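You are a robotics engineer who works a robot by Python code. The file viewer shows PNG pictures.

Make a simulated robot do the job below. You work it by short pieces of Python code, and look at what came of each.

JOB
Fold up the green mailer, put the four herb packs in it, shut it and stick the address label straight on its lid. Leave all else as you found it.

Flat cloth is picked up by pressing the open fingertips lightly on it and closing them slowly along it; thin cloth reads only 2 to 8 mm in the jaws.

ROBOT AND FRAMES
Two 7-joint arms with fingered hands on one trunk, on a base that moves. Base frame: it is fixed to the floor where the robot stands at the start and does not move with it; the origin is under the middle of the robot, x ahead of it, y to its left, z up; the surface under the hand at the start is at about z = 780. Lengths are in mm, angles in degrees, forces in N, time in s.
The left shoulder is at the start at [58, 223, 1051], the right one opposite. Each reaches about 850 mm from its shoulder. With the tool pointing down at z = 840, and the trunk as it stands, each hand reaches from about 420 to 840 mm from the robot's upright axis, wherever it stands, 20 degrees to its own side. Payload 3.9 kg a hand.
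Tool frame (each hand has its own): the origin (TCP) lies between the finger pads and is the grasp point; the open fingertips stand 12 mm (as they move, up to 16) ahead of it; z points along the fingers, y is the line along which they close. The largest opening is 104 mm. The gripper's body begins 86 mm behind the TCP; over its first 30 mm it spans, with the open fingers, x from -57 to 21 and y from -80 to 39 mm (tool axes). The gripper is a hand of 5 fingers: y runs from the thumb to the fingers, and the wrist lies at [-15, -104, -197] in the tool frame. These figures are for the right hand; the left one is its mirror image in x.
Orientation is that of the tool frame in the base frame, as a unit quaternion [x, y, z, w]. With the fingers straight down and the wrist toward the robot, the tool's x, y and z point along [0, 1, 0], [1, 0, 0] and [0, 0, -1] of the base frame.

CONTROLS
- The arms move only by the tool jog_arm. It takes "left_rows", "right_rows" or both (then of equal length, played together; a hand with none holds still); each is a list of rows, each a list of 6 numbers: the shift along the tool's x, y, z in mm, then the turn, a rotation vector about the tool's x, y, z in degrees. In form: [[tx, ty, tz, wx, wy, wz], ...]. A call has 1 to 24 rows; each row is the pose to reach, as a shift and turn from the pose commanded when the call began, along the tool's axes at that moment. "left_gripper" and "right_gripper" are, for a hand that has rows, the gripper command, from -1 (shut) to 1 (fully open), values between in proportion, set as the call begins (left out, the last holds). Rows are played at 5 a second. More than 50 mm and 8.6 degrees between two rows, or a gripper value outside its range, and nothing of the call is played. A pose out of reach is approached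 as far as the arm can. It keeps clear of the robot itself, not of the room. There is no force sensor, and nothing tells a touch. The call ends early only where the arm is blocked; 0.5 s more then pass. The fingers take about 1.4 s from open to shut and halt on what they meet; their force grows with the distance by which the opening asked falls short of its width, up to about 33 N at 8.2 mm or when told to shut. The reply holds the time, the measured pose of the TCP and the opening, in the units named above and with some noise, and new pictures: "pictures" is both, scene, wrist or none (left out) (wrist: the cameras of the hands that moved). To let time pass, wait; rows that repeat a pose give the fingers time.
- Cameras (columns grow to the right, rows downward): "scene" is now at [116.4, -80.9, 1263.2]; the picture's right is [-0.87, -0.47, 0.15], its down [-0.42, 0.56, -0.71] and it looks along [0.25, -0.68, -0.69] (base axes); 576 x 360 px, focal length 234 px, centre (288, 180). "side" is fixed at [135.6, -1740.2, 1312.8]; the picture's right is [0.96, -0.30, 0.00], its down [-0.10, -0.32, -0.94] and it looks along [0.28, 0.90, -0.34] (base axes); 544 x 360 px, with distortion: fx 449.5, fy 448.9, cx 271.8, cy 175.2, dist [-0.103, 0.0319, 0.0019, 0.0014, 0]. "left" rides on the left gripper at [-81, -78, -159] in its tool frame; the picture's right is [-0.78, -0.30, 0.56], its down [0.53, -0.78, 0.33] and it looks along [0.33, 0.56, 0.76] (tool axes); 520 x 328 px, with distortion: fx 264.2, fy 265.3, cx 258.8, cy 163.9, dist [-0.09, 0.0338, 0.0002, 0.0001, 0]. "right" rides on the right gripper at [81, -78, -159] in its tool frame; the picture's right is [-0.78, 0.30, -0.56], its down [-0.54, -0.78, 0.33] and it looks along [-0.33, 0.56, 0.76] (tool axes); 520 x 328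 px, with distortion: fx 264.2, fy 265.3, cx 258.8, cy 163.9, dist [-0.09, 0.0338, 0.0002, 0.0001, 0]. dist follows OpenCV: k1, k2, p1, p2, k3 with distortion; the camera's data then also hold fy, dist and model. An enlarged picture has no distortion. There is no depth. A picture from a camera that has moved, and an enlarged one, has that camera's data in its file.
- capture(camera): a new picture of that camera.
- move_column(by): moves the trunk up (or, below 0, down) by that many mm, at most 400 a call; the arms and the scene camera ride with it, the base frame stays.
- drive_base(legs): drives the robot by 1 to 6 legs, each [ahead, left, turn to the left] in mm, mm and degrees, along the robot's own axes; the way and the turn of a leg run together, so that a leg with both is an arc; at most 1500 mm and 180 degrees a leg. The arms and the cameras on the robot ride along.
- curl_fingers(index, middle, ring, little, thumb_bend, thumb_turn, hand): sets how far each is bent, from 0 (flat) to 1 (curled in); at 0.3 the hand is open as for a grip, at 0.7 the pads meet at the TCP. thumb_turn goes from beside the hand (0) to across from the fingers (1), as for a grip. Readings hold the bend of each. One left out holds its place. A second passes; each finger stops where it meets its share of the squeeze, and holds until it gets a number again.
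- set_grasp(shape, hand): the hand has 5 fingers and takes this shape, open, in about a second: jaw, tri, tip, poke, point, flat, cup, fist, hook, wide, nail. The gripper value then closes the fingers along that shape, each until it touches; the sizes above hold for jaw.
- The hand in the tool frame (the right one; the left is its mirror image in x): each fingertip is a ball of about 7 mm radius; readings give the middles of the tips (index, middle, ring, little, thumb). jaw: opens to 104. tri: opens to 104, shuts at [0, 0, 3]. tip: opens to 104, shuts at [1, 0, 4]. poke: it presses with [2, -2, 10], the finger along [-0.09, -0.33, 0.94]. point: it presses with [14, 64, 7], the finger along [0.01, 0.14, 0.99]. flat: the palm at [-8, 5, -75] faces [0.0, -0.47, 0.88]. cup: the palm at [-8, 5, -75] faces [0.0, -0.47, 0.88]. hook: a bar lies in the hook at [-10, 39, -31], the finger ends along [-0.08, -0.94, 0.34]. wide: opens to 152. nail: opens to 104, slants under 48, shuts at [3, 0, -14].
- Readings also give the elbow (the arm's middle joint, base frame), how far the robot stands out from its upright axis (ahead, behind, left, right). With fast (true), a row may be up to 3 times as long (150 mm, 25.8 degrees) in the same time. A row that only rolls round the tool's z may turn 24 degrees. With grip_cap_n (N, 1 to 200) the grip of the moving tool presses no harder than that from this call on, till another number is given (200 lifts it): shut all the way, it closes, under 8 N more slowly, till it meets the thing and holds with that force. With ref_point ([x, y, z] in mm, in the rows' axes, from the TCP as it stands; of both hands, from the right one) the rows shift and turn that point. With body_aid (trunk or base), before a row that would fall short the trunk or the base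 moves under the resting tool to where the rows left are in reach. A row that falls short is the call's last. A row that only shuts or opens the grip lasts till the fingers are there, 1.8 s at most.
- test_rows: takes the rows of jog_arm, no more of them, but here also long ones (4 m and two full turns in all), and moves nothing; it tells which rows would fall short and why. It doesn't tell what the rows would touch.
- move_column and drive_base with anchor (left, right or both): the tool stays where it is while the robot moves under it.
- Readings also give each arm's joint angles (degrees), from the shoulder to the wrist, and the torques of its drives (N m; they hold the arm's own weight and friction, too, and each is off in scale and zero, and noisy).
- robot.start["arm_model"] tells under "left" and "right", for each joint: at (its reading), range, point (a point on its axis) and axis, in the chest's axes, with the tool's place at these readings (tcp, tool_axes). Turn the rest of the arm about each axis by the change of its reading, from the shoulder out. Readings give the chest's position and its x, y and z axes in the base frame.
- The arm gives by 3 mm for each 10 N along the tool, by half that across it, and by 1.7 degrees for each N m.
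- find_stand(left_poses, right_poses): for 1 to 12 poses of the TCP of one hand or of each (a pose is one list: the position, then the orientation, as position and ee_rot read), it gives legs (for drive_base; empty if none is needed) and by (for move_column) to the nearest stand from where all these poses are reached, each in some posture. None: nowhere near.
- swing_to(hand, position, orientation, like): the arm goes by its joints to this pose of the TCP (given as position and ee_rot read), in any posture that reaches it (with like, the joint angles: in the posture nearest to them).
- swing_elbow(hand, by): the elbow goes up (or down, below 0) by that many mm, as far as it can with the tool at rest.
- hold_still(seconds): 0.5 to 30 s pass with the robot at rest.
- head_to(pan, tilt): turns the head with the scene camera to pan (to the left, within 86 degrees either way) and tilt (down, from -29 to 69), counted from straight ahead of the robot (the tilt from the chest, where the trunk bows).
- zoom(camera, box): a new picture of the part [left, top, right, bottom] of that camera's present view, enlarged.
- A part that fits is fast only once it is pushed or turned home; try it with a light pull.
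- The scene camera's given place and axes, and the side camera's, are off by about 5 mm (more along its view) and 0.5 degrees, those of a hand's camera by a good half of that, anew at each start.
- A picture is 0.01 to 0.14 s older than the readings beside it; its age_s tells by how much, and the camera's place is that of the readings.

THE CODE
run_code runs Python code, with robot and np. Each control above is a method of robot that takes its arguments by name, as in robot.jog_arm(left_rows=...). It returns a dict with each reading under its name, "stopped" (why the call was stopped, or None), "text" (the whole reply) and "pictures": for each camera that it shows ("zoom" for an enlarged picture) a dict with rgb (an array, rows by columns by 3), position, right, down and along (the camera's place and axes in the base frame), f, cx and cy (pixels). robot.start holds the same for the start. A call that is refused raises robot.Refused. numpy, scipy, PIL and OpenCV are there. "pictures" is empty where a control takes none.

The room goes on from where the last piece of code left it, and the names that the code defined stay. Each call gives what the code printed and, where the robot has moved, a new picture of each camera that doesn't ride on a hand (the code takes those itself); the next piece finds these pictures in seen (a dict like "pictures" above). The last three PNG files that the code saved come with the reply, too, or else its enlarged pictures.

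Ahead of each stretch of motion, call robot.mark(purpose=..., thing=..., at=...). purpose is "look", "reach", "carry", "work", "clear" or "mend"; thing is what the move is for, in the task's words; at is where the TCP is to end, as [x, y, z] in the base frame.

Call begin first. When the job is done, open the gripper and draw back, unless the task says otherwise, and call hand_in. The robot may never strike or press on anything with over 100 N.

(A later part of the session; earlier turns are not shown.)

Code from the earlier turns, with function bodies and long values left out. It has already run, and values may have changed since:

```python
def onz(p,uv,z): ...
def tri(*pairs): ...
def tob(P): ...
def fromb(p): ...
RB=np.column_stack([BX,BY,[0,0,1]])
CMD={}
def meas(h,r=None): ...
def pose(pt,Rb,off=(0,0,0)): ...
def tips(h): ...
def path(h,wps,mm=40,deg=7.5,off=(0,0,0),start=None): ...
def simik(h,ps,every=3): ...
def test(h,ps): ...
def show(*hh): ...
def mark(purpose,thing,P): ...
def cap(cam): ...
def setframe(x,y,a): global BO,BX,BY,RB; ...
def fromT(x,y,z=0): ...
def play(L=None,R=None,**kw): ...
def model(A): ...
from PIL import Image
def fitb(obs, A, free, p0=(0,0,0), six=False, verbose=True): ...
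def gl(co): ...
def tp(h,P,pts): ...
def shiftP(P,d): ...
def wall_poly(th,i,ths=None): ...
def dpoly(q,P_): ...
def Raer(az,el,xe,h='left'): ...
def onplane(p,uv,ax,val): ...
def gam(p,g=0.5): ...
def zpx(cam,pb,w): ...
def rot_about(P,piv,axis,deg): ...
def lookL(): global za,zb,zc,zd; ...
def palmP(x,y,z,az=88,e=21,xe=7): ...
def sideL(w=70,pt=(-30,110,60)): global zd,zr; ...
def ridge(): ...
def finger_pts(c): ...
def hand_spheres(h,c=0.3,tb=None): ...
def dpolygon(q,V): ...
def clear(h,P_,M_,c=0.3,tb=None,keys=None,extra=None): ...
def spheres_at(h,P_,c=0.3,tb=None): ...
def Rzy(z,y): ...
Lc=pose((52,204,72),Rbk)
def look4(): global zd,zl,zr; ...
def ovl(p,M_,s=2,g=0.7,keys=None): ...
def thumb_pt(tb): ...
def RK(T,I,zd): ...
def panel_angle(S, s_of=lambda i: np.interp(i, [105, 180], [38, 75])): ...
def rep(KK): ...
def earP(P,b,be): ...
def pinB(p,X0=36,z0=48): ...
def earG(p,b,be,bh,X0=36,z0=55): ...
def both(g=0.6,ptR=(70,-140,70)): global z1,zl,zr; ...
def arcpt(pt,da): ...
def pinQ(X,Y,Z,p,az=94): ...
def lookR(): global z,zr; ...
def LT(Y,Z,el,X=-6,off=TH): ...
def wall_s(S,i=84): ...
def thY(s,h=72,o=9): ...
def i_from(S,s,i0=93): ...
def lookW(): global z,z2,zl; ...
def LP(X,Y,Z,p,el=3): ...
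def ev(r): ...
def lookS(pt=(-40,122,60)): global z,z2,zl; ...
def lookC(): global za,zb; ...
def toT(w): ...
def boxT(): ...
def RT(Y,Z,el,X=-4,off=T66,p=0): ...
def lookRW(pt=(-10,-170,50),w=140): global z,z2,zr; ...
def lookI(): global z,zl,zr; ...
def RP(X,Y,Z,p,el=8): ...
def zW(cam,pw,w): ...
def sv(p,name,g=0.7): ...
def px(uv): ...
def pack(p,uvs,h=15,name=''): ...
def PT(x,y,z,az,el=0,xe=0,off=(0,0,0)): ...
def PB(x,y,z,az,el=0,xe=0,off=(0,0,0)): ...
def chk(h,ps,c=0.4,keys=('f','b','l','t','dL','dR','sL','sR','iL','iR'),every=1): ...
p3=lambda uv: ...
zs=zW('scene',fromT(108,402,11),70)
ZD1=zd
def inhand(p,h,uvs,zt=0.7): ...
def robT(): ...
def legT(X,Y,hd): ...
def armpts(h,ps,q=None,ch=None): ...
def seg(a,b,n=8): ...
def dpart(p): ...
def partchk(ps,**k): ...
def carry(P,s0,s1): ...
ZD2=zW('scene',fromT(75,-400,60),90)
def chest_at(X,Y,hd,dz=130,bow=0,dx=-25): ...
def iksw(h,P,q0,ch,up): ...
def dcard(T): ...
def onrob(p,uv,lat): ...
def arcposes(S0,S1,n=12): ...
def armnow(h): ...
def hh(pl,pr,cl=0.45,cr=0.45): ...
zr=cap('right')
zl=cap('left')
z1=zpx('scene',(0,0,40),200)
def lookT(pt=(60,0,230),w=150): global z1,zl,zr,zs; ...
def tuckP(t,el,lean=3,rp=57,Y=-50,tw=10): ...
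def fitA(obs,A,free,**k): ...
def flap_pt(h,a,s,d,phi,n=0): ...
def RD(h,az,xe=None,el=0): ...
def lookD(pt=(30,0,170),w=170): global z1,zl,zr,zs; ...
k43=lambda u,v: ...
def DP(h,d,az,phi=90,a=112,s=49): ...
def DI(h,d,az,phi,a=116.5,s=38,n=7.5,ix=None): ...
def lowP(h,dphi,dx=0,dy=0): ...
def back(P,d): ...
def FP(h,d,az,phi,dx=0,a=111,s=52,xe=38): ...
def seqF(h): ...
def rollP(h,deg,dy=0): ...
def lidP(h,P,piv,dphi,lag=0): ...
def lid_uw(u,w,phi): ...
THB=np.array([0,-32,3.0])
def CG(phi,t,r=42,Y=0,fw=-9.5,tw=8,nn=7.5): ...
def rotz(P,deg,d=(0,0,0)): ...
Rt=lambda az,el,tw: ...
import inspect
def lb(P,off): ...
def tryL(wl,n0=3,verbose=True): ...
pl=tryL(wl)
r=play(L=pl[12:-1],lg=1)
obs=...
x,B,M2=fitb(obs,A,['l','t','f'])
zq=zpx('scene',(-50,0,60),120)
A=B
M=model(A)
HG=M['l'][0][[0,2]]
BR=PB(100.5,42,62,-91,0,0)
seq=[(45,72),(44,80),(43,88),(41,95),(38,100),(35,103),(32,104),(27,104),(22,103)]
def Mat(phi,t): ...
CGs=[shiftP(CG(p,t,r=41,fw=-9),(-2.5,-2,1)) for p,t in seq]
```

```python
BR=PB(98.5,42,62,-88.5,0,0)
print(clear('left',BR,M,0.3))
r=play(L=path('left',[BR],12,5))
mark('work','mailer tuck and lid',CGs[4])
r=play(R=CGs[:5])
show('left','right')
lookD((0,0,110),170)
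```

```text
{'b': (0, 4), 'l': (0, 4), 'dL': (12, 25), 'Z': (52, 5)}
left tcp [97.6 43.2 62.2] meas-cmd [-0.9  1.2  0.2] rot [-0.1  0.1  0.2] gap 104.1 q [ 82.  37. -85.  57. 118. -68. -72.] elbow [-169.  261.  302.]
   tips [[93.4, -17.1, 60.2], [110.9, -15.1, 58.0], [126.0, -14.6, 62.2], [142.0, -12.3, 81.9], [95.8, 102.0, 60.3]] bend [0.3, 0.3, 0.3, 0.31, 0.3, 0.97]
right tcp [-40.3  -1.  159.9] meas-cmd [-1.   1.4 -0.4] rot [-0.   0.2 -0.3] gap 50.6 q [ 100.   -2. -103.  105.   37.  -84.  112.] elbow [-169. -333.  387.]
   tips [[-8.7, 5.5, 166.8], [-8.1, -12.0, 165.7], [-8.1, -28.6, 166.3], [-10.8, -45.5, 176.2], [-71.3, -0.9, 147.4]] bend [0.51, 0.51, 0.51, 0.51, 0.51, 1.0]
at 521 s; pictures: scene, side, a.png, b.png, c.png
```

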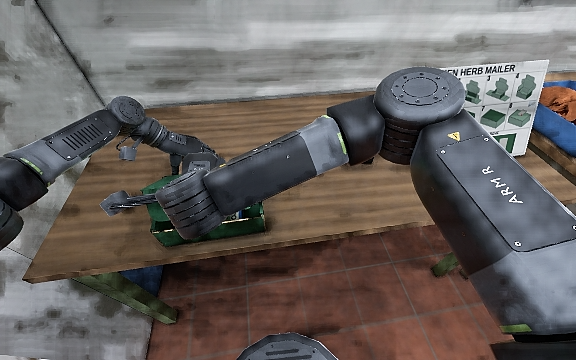

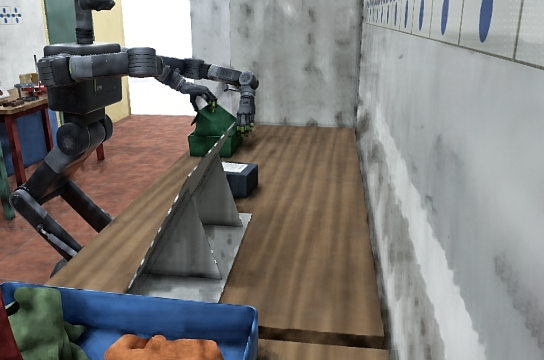

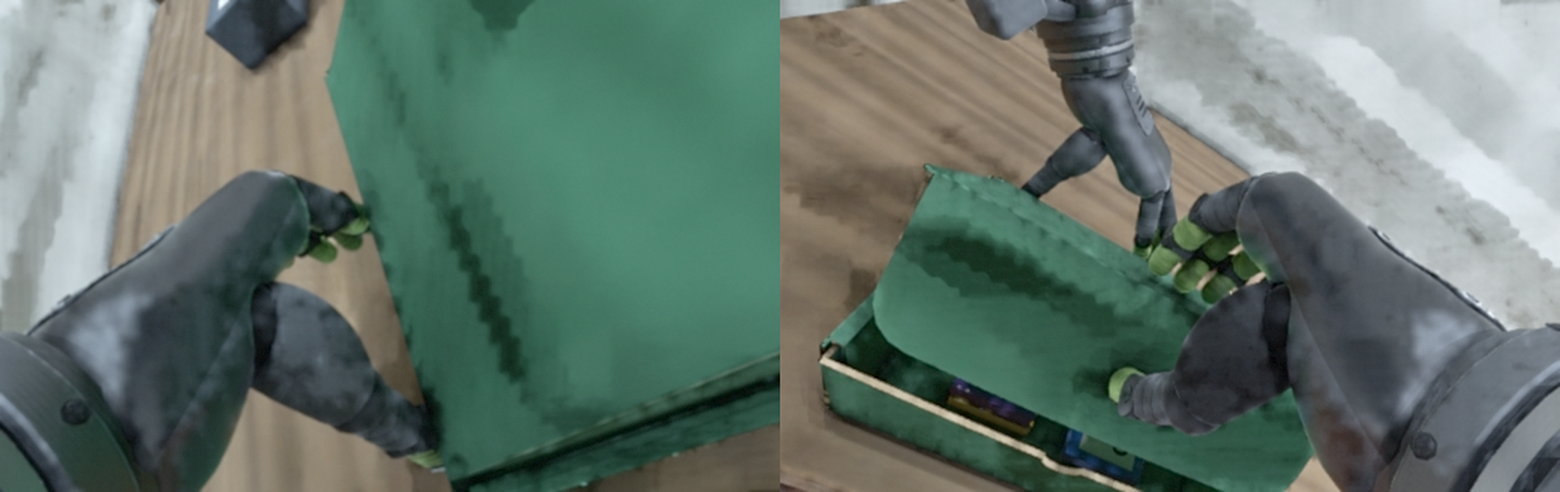

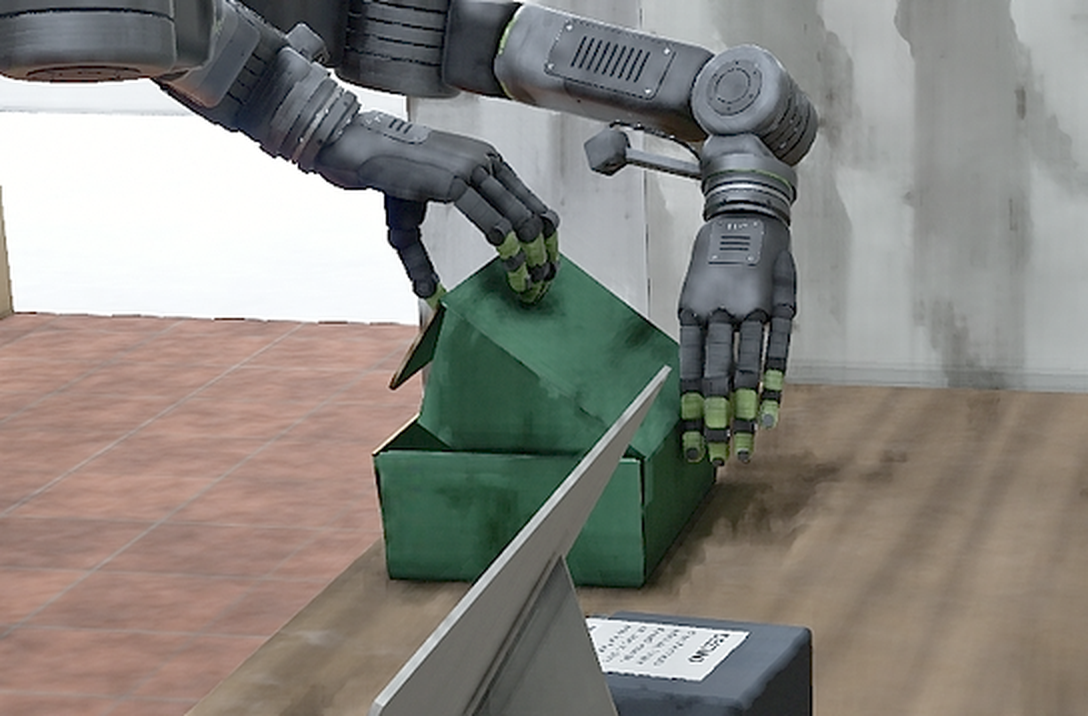

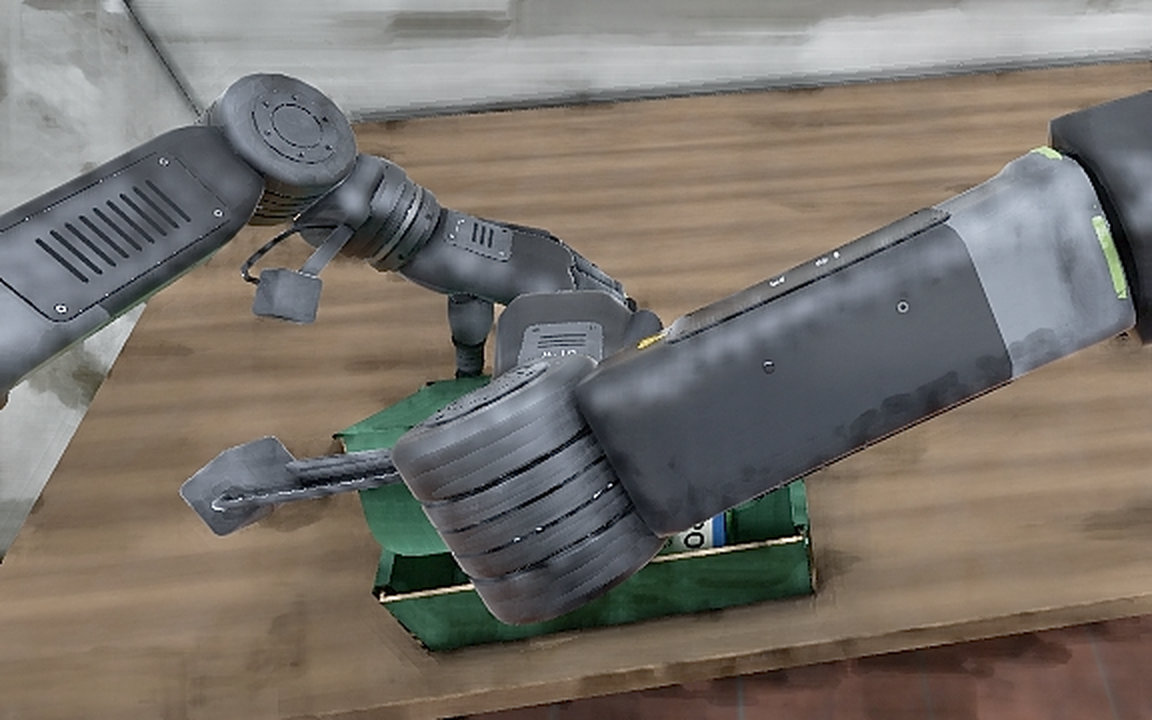

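```python
obs=[(z1,'l',2,(335,437)),(z1,'f',3,(431,650)),(z1,'sR',0,(817,594)),(z1,'f',2,(380,600)),(z1,'f',1,(805,538)),
(zs,'sR',0,(390,578)),(zs,'sR',1,(644,587)),(zs,'sR',2,(641,457)),(zs,'sR',3,(378,451)),(zs,'l',1,(441,302)),(zs,'t',3,(391,388)),
(zr,'l',2,k43(926-780,166)),(zr,'f',2,k43(822-780,358)),(zr,'t',4,k43(897-780,356))]
x,B,M2=fitb(obs,A,['l','t','f'])
print(180-B['b']-B['l'], M2['t'].round().tolist(), M2['f'].round().tolist())
Image.fromarray(ovl(zs,M2,keys=['l','t','f','sR','b','dR'])).save('b.png')
Image.fromarray(ovl(zr,M2,keys=['l','t','f'])).save('c.png')
```

```text
pose [-0.2 -0.2 -0.1] {'l': np.float64(55.1), 't': np.float64(92.0), 'f': np.float64(85.6)}
res [[-0.9, -0.0], [0.8, -0.0], [-2.4, -1.6], [-2.0, -0.2], [-2.1, -1.2], [-1.5, -0.7], [0.1, -0.7], [-0.6, 2.2], [1.0, 1.0], [-0.5, -0.6], [-1.4, 0.0], [0.7, 1.6], [0.1, 1.2], [2.1, -0.3]]
37.29292964477412 [[-42.0, -113.0, 178.0], [-74.0, -113.0, 133.0], [-82.0, -107.0, 121.0], [-86.0, -92.0, 116.0], [-86.0, 92.0, 116.0], [-82.0, 107.0, 121.0], [-73.0, 112.0, 133.0], [-42.0, 112.0, 178.0]] [[-82.0, -126.0, 2.0], [-88.0, -126.0, 82.0], [-88.0, 125.0, 82.0], [-81.0, 125.0, 2.0]]
at 521 s; pictures: b.png, c.png
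```

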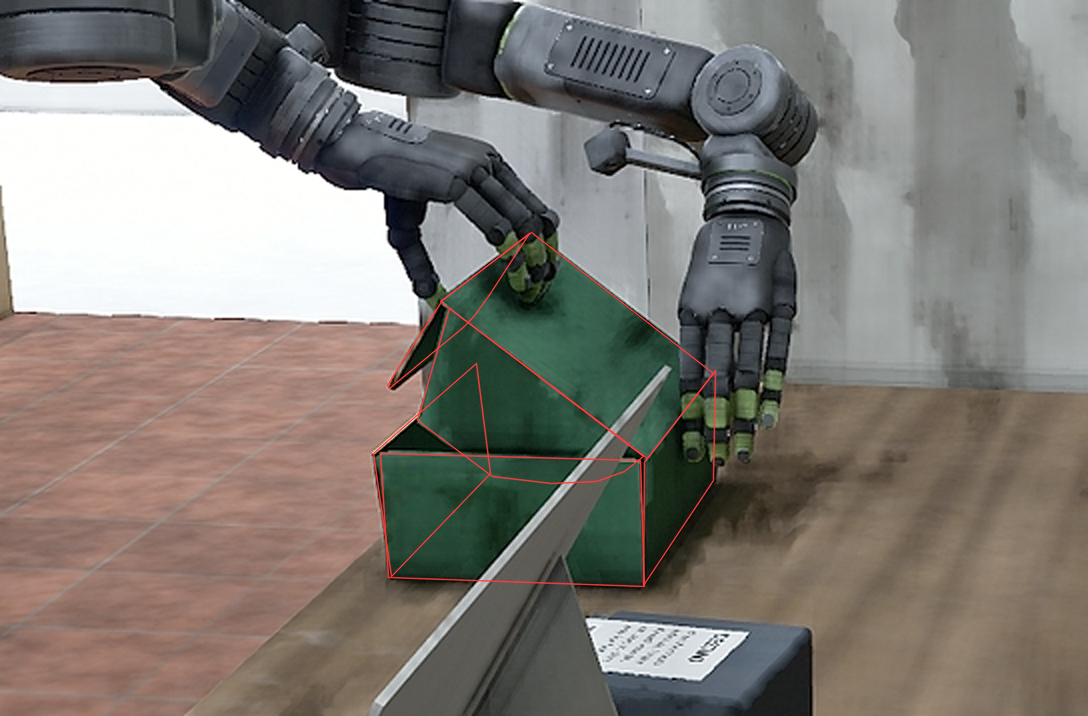

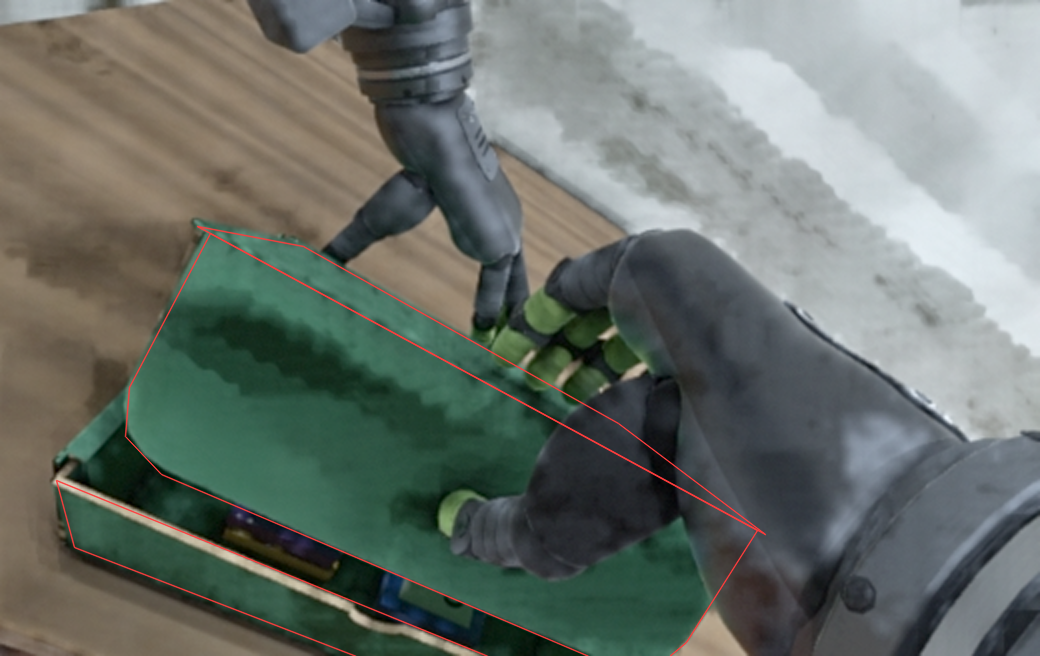

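```python
A=B; M=model(A)
seq=[(36,101),(33.5,103),(31,104)]
CGs=[shiftP(CG(p,t,r=42,fw=-9),(1,-2,0.5)) for p,t in seq]
mark('work','mailer tuck and lid',CGs[-1])
r=play(R=CGs)
show('left','right')
lookD((-30,0,100),130)
```

```text
left tcp [97.8 42.9 62.3] meas-cmd [-0.7  0.9  0.3] rot [-0.1  0.1  0.2] gap 103.5 q [ 82.  37. -85.  57. 118. -68. -72.] elbow [-170.  261.  302.]
   tips [[93.0, -15.0, 58.8], [111.1, -15.3, 58.1], [126.2, -14.9, 62.3], [142.2, -12.5, 82.0], [96.1, 101.8, 60.4]] bend [0.3, 0.3, 0.3, 0.31, 0.3, 0.97]
right tcp [-43.7  -1.4 142.9] meas-cmd [-1.2  1.   0.2] rot [0.  0.2 0.1] gap 49.8 q [  92.   -3. -105.  107.   22.  -91.  114.] elbow [-167. -331.  343.]
   tips [[-13.5, 5.3, 154.3], [-12.7, -12.2, 153.3], [-12.7, -28.8, 154.0], [-16.6, -45.7, 163.3], [-71.8, -0.6, 126.7]] bend [0.51, 0.51, 0.51, 0.51, 0.5, 1.0]
at 522 s; pictures: scene, side, a.png, b.png, c.png
```

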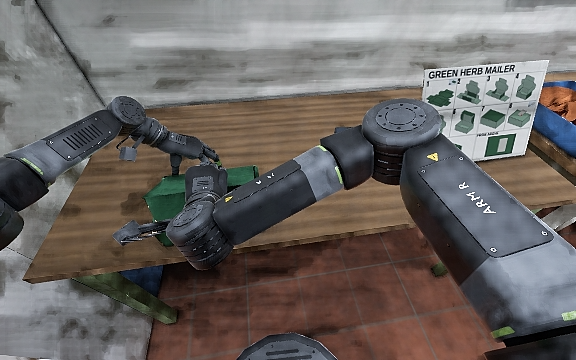

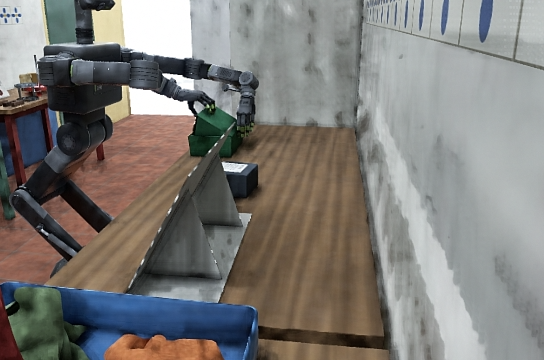

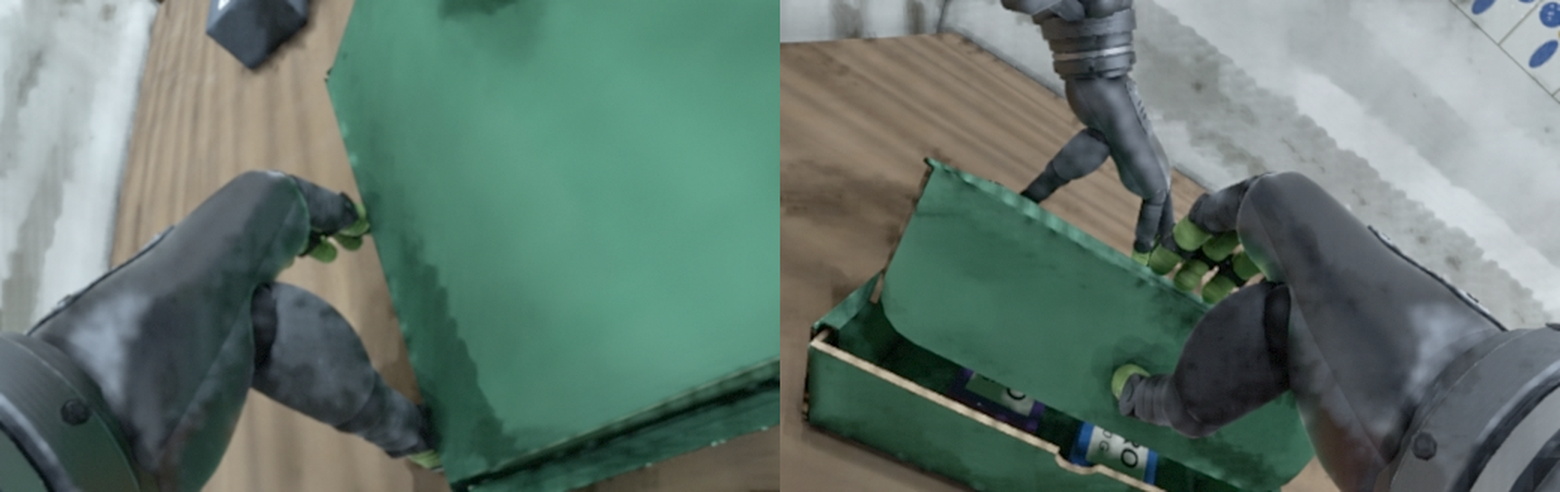

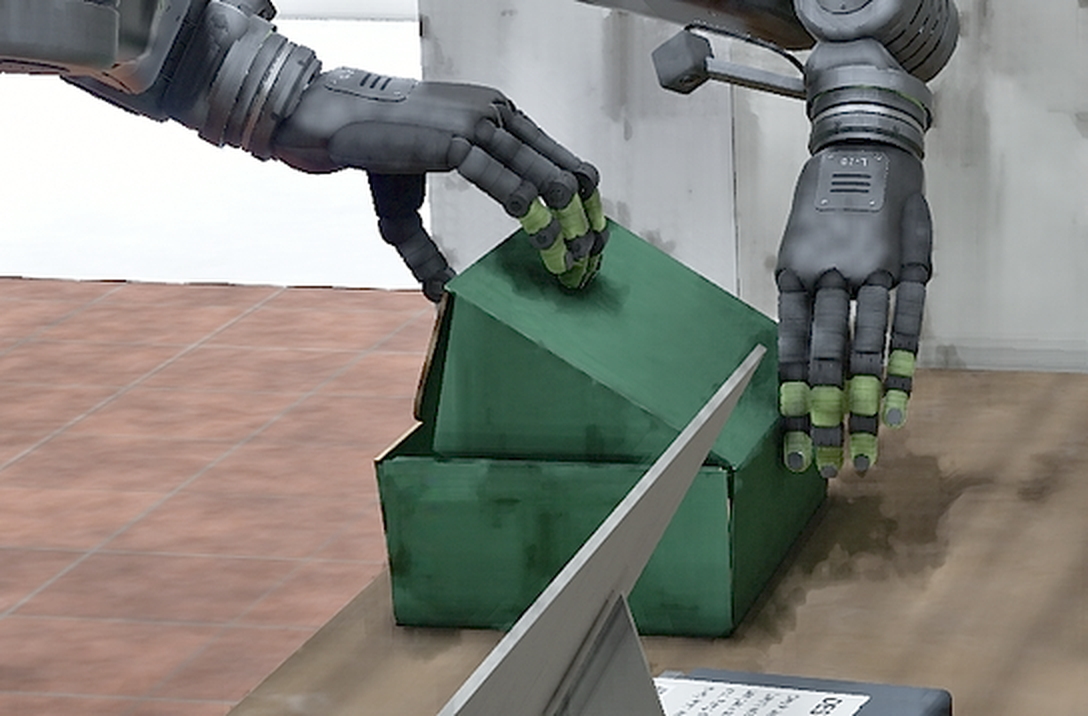

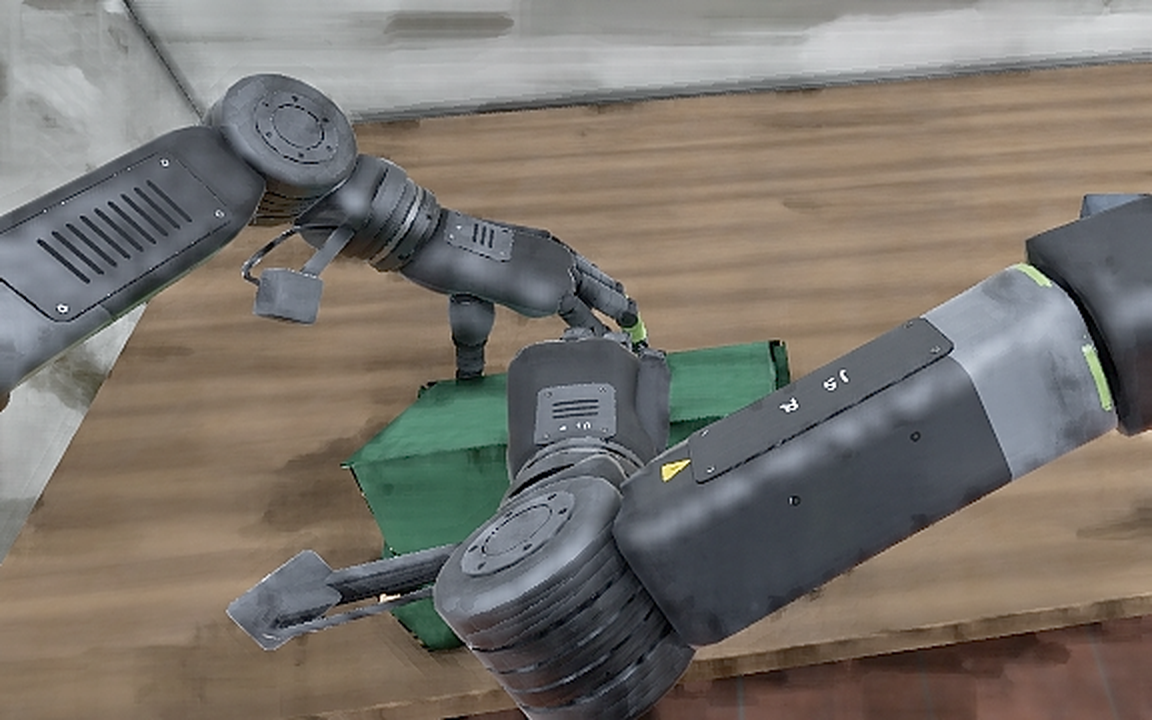

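```python
obs=[(z1,'l',2,(342,464)),(z1,'f',3,(431,650)),(z1,'sR',2,(787,342)),
(zs,'sR',0,(396,625)),(zs,'sR',1,(732,637)),(zs,'sR',2,(729,467)),(zs,'sR',3,(383,457)),(zs,'l',1,(447,289)),(zs,'t',3,(416,420)),
(zr,'l',2,k43(926-780,159)),(zr,'f',2,k43(812-780,341)),(zr,'f',3,k43(808-780,415))]
x,B,M2=fitb(obs,A,['l','t','f'])
print(180-B['b']-B['l'], M2['t'][3].round(), M2['f'][1].round())
Image.fromarray(ovl(zr,M2,keys=['l','t','f'])).save('c.png')
A=B; M=model(A)
Pm=meas('right'); tp=np.array(tips('right')); print(tp)
MID=CMD['right'][1].T@(fromb(tp[1])-Pm[0]); print('middle tip in tool',MID)
def FP(phi,el,u,w=-9,Y=-12,tw=8):
    F=lid_uw(u,w,phi); return pose((F[0],Y,F[1]),Rt(0,el,tw),MID)
seq=[(27,103),(23.5,102),(21,100)]
CGs=[shiftP(CG(p,t,r=42,fw=-9),(1,-2,0.5)) for p,t in seq]
for P in CGs:
    m=lb(P,MID); d=m[[0,2]]-HG; print(m,np.linalg.norm(d),np.degrees(np.arcsin((RB.T@P[1][:,1])[2])),'thumb',lb(P,THB))
def tfree(phi):
    for t in np.arange(70,110,0.25):
        c=lid_uw(159,0,phi); a=np.radians(phi-t); tip=c+76*np.array([-np.cos(a),np.sin(a)])
        if tip[0]>=-82+3-(tip[1]-2)*0.077: return t
st=[(19,26,120),(16,18,121),(12,10,123),(8,3,125),(4,-4,127),(0.5,-9,128)]
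FPs=[FP(p,e,u) for p,e,u in st]
for (p,t),P in zip(seq,CGs): print(p,t,clear('right',P,Mat(p,t),0.51))
for (p,e,u),P in zip(st,FPs): print(p,tfree(p),np.round(tob(P[0])),'thumb',lb(P,THB),clear('right',P,Mat(p,tfree(p)),0.51))
test('right',CGs+FPs); print(hh([BR],CGs+FPs,0.3,0.51))
```

```text
pose [ 1.1  0.9 -0.5] {'l': np.float64(61.2), 't': np.float64(100.9), 'f': np.float64(84.9)}
res [[-1.3, -0.1], [-0.6, -1.7], [-5.5, -0.4], [-0.5, -1.5], [-0.0, -1.2], [-1.2, 1.1], [0.6, 0.7], [-0.5, -0.7], [-0.1, 0.2], [0.6, 1.0], [-0.4, -0.4], [3.2, 2.8]]
31.24347118206137 [-77. -90.  93.] [ -89. -124.   82.]
[[-13.54168654   5.30048241 154.30487928]
 [-12.6959344  -12.19471691 153.3135649 ]
 [-12.65817858 -28.83877376 153.97231065]
 [-16.63938823 -45.72350602 163.30803698]
 [-71.8319326   -0.55843295 126.69889578]]
middle tip in tool [-11.2704731   32.3982326    2.84094357]
[-17.  -13.2 146.5] 120.85875812557144 30.349199039964983 thumb [-73.3  -2.  115.2]
[-21.5 -13.2 140.4] 121.60207438696948 33.900701357147135 thumb [-75.7  -2.  105.7]
[-25.3 -13.2 136.2] 123.01231824513074 36.43871203701596 thumb [-78.   -2.   99.1]
27 103 {'l': (2, 11), 't': (-2, 24), 'Z': (108, 24)}
23.5 102 {'l': (2, 11), 't': (-2, 24), 'Z': (98, 24)}
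21 100 {'f': (11, 24), 'l': (2, 11), 't': (-2, 24), 'Z': (92, 24)}
19 95.5 [-57.  -1. 119.] thumb [-84.2  -0.8 102. ] {'f': (11, 24), 'l': (-1, 11), 't': (3, 24), 'Z': (95, 24)}
16 95.0 [-61.  -1. 118.] thumb [-90.7  -0.8 104.9] {'f': (14, 24), 'l': (-1, 11), 't': (10, 24), 'Z': (98, 24)}
12 93.75 [-66.  -1. 114.] thumb [-97.3  -0.8 106. ] {'l': (-1, 11), 'Z': (99, 24)}
8 91.75 [-70.  -1. 110.] thumb [-102.1   -0.8  105.8] {'l': (-1, 11), 'Z': (99, 24)}
4 89.25 [-73.  -1. 106.] thumb [-105.4   -0.8  105.2] {'l': (-1, 11), 'Z': (91, 11)}
0.5 86.75 [-74.  -1. 101.] thumb [-106.5   -0.8  103. ] {'l': (-1, 11), 'Z': (83, 11)}
right every row is in reach
right fingertips at the last pose, as now bent (base frame): [[418.0, 86.0, 873.0], [411.0, 70.0, 871.0], [404.0, 55.0, 872.0], [400.0, 38.0, 881.0], [358.0, 106.0, 884.0]]
[89, 93, 98, 96, 96, 99, 101, 100, 100]
at 522 s; pictures: scene, side, c.png
```

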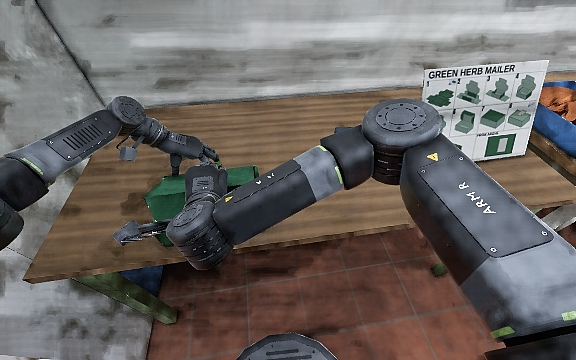

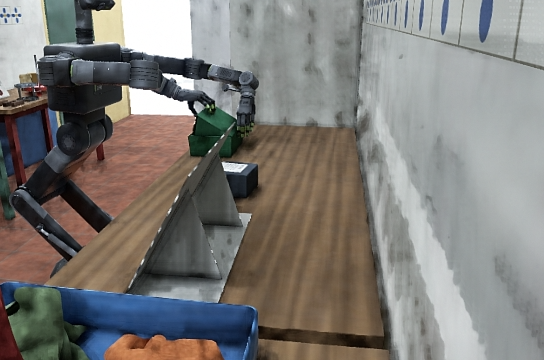

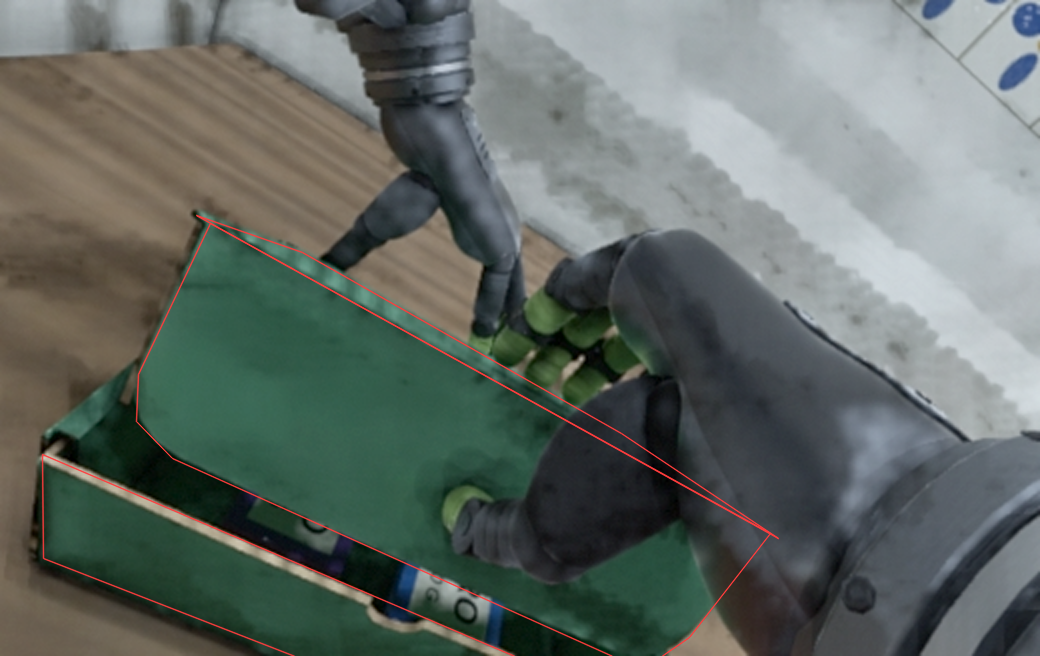

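```python
st=[(19,27,123),(16.5,18,124),(13,10,125),(9,3,126),(5,-3,127),(2.5,-6,128)]
FPs=[FP(p,e,u) for p,e,u in st]
mark('work','mailer lid',FPs[-1])
r=play(R=CGs+FPs); print(r['stopped'])
show('left','right')
lookD((-10,0,70),130)
```

```text
None
left tcp [99.1 43.4 61. ] meas-cmd [ 0.6  1.4 -1. ] rot [-0.2  0.2 -0. ] gap 103.5 q [ 81.  37. -85.  58. 118. -68. -72.] elbow [-171.  262.  304.]
   tips [[93.9, -14.7, 58.1], [112.1, -14.9, 56.8], [127.2, -14.5, 61.0], [143.2, -12.3, 80.6], [97.9, 103.4, 59.3]] bend [0.3, 0.3, 0.3, 0.31, 0.3, 0.97]
right tcp [-73.3  -0.6 102.6] meas-cmd [ 1.1  0.6 -1.1] rot [ 0.  -0.2 -0. ] gap 48.3 q [ 77.  -1. -83.  97.  43. -91.  90.] elbow [-181. -345.  266.]
   tips [[-41.7, 6.1, 96.4], [-45.2, -10.1, 94.8], [-41.2, -28.1, 95.7], [-39.7, -45.0, 105.7], [-106.7, 0.4, 103.1]] bend [0.51, 0.54, 0.51, 0.51, 0.52, 1.0]
at 524 s; pictures: scene, side, a.png, b.png, c.png
```

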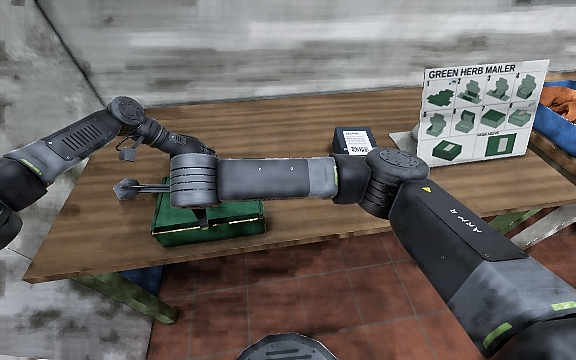

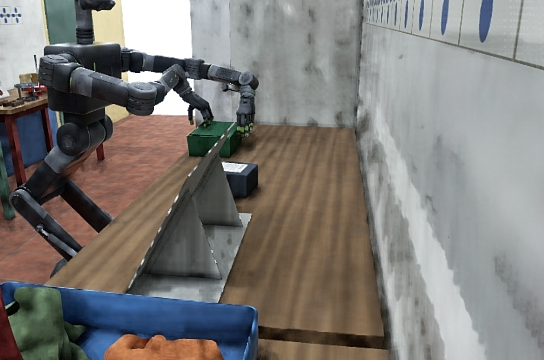

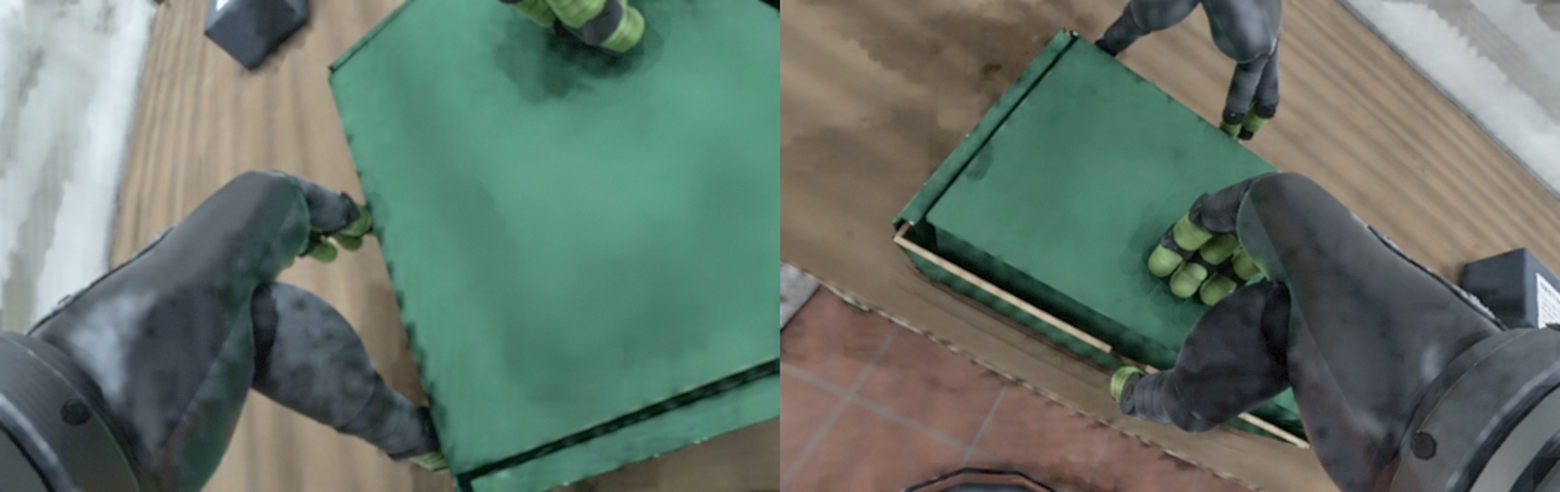

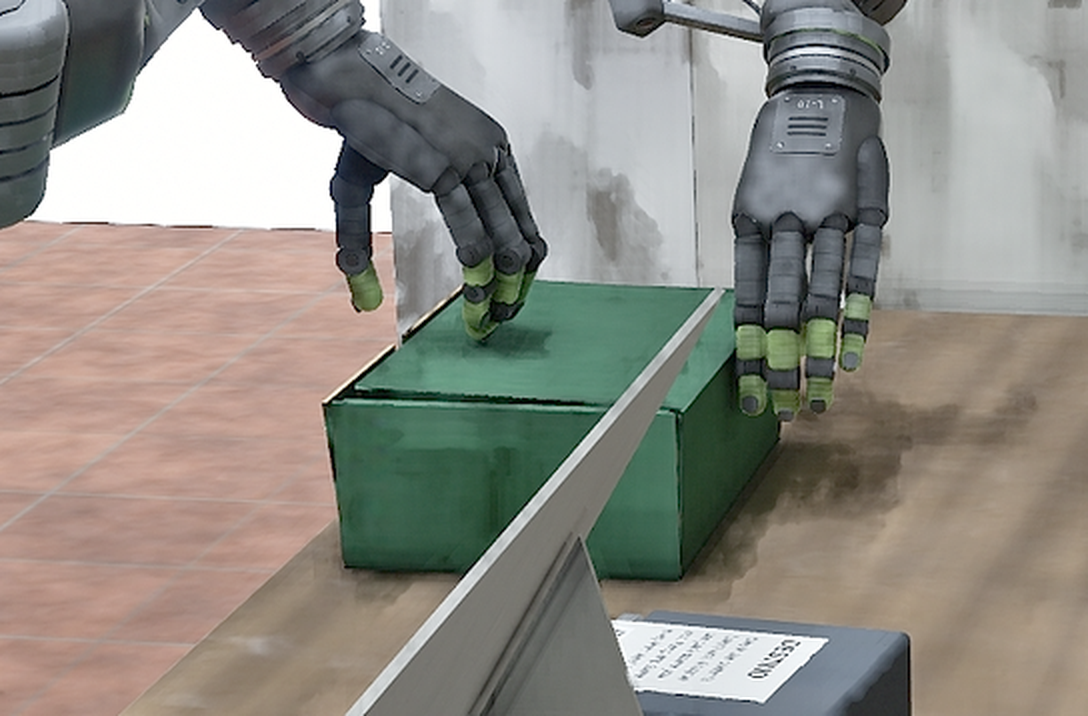

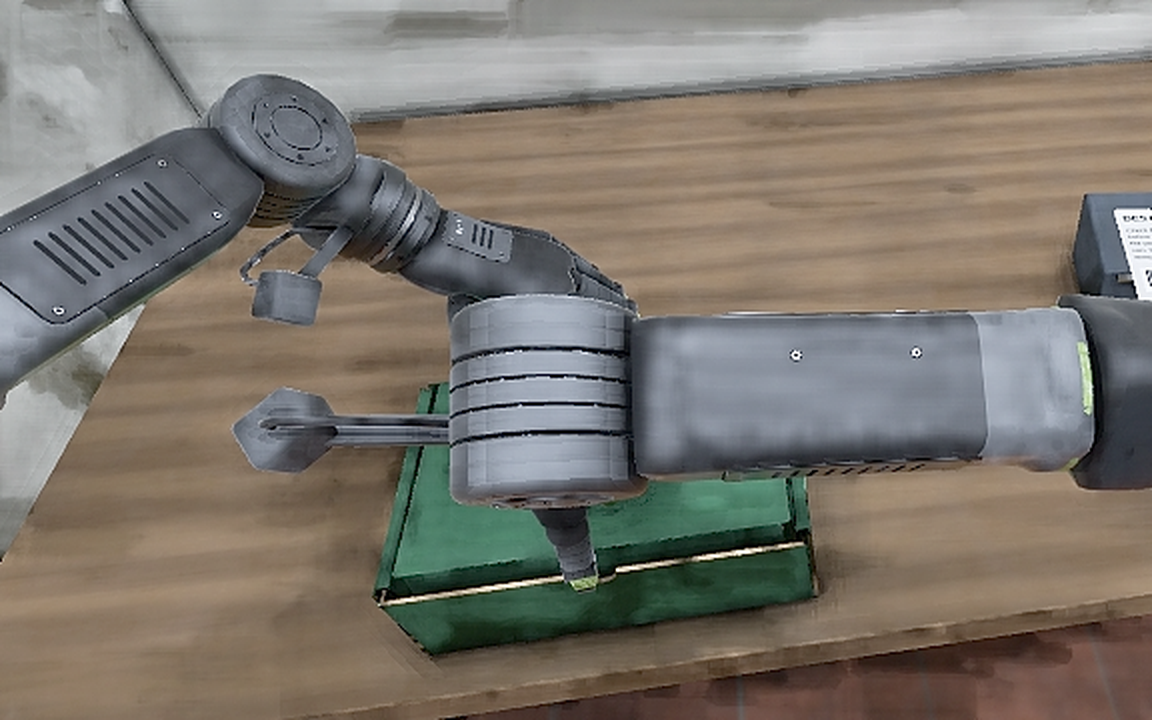

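```python
Pp=FP(-2.5,-7,128)
mark('work','mailer lid',Pp)
r=play(R=[FP(0,-6.5,128),Pp,Pp]); show('right')
zs_=zpx('side',(-10,0,70),130); sv(zs_,'a.png',0.6)
Pu=pose((-78,-22,135),Rt(0,0,6))
mark('clear','mailer lid',Pu)
r=play(R=path('right',[shiftP(Pp,(0,0,14)),Pu],25,7)); show('right')
zs=zpx('side',(-10,0,70),130); sv(zs,'b.png',0.6); zr=cap('right'); sv(zr,'c.png',0.65)
```

```text
right tcp [-73.3   0.3  94.5] meas-cmd [1.8 1.5 1.4] rot [-0.1 -0.6  0.1] gap 49.1 q [ 76.  -1. -84.  96.  42. -90.  90.] elbow [-181. -343.  260.]
   tips [[-41.7, 7.0, 87.9], [-45.0, -10.0, 86.9], [-42.8, -27.8, 87.0], [-39.5, -44.0, 97.4], [-106.6, 1.2, 95.3]] bend [0.51, 0.54, 0.52, 0.51, 0.52, 1.0]
right tcp [-78.3 -20.6 134.1] meas-cmd [-0.3  1.4 -0.9] rot [-0.2  0.1 -0.2] gap 49.8 q [ 81.   2. -84. 104.  41. -96.  93.] elbow [-176. -356.  288.]
   tips [[-46.2, -14.1, 130.8], [-46.0, -31.0, 129.0], [-46.5, -49.0, 130.0], [-45.2, -64.8, 142.3], [-111.5, -19.6, 131.2]] bend [0.51, 0.51, 0.51, 0.51, 0.52, 1.0]
at 527 s; pictures: scene, side, a.png, b.png, c.png
```

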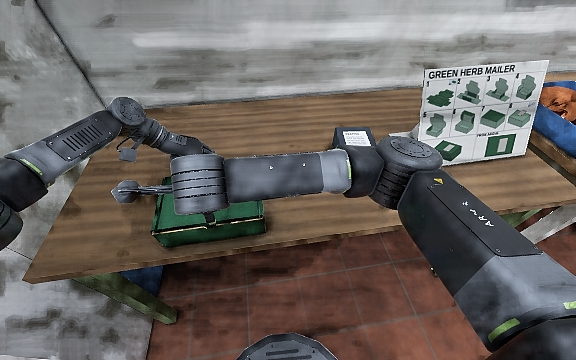

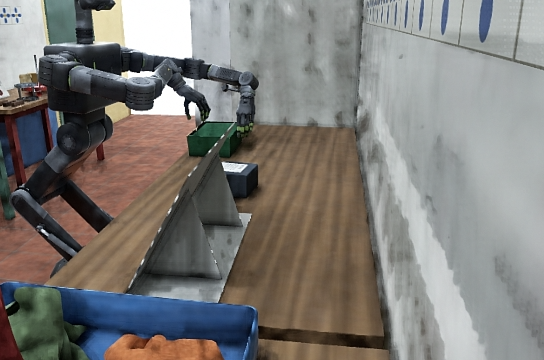

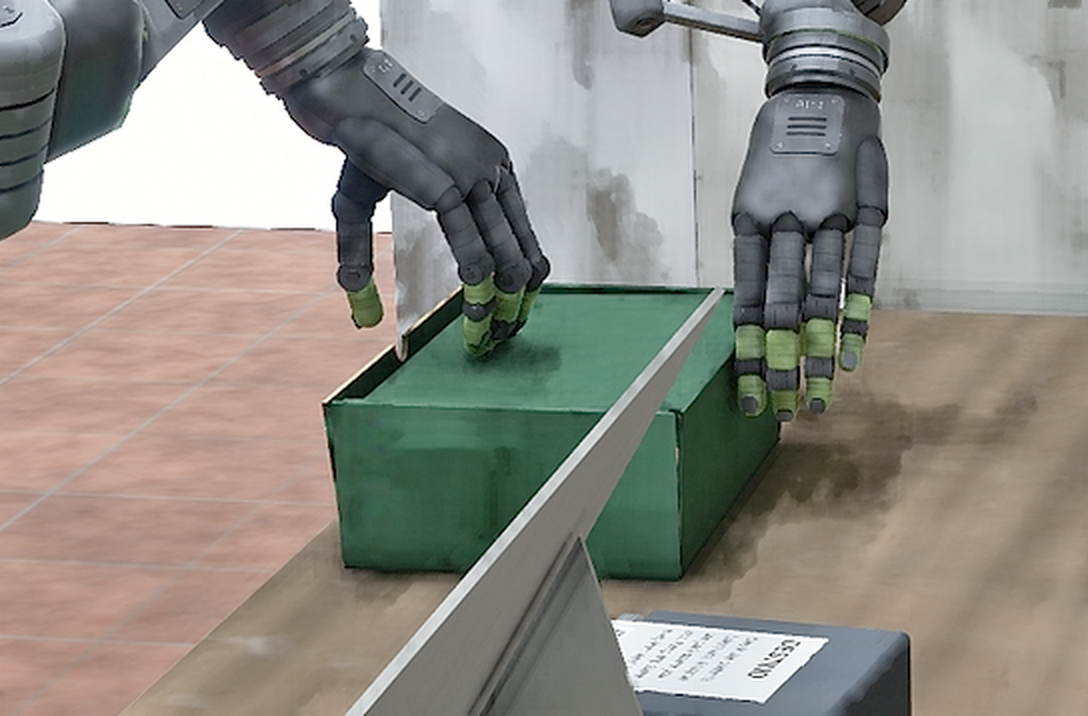

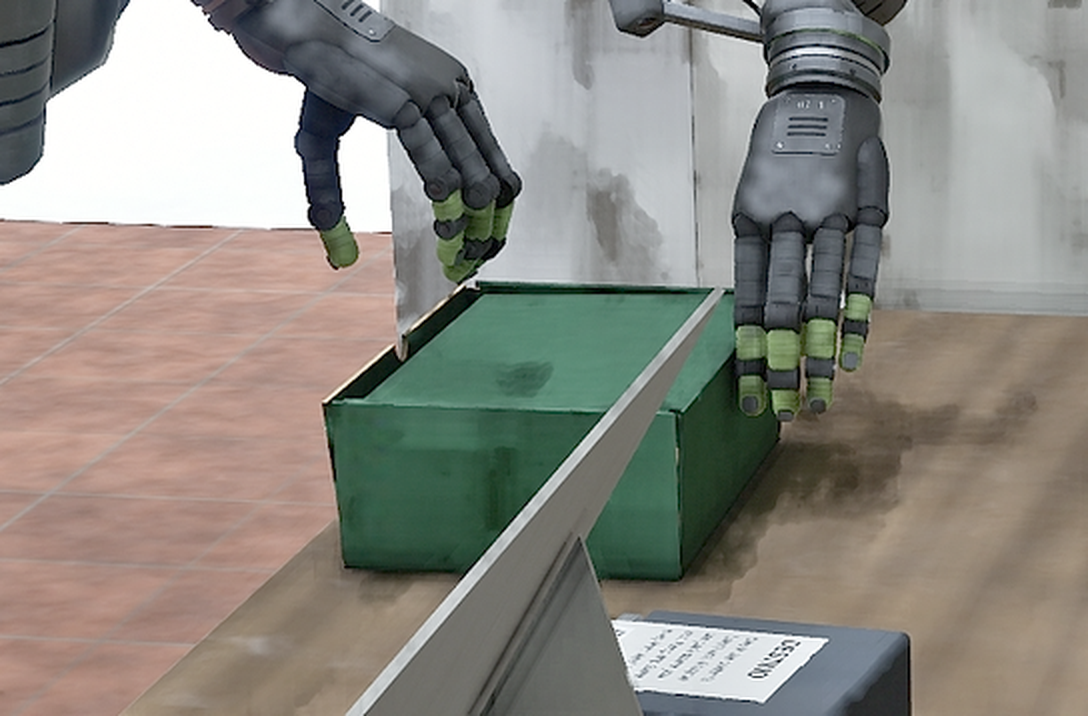

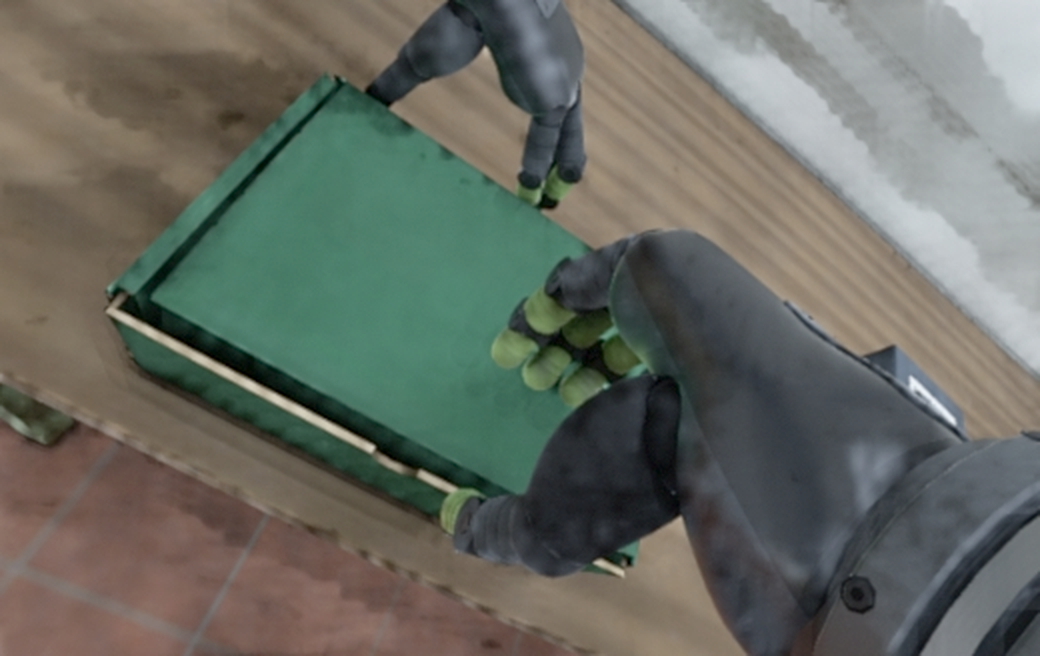

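```python
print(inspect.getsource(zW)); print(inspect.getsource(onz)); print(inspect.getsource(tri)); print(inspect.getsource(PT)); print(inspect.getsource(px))
Lc=fromT((70,-400,65))
zD3=zW('side',Lc,90); sv(zD3,'a.png',0.8)
sv(ZD1,'b.png',0.8); sv(ZD2,'c.png',0.8)
```

```text
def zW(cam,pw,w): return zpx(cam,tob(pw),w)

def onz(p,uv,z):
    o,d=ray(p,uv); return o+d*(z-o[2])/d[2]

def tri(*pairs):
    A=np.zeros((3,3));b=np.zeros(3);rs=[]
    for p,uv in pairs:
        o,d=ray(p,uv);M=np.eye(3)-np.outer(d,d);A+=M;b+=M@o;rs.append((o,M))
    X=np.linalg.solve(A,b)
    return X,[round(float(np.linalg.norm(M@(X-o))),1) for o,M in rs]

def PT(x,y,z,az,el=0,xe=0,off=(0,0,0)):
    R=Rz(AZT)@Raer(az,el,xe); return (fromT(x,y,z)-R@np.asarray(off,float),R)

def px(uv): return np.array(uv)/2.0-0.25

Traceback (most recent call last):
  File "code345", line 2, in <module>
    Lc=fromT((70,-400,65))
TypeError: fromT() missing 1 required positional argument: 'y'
at 527 s; pictures: none, as the robot has not moved
```

```python
Lc=fromT(70,-400,65)
zD3=zW('side',Lc,90); sv(zD3,'a.png',0.8)
sv(ZD1,'b.png',0.8); sv(ZD2,'c.png',0.8)
```

```text
at 527 s; pictures: a.png, b.png, c.png
```

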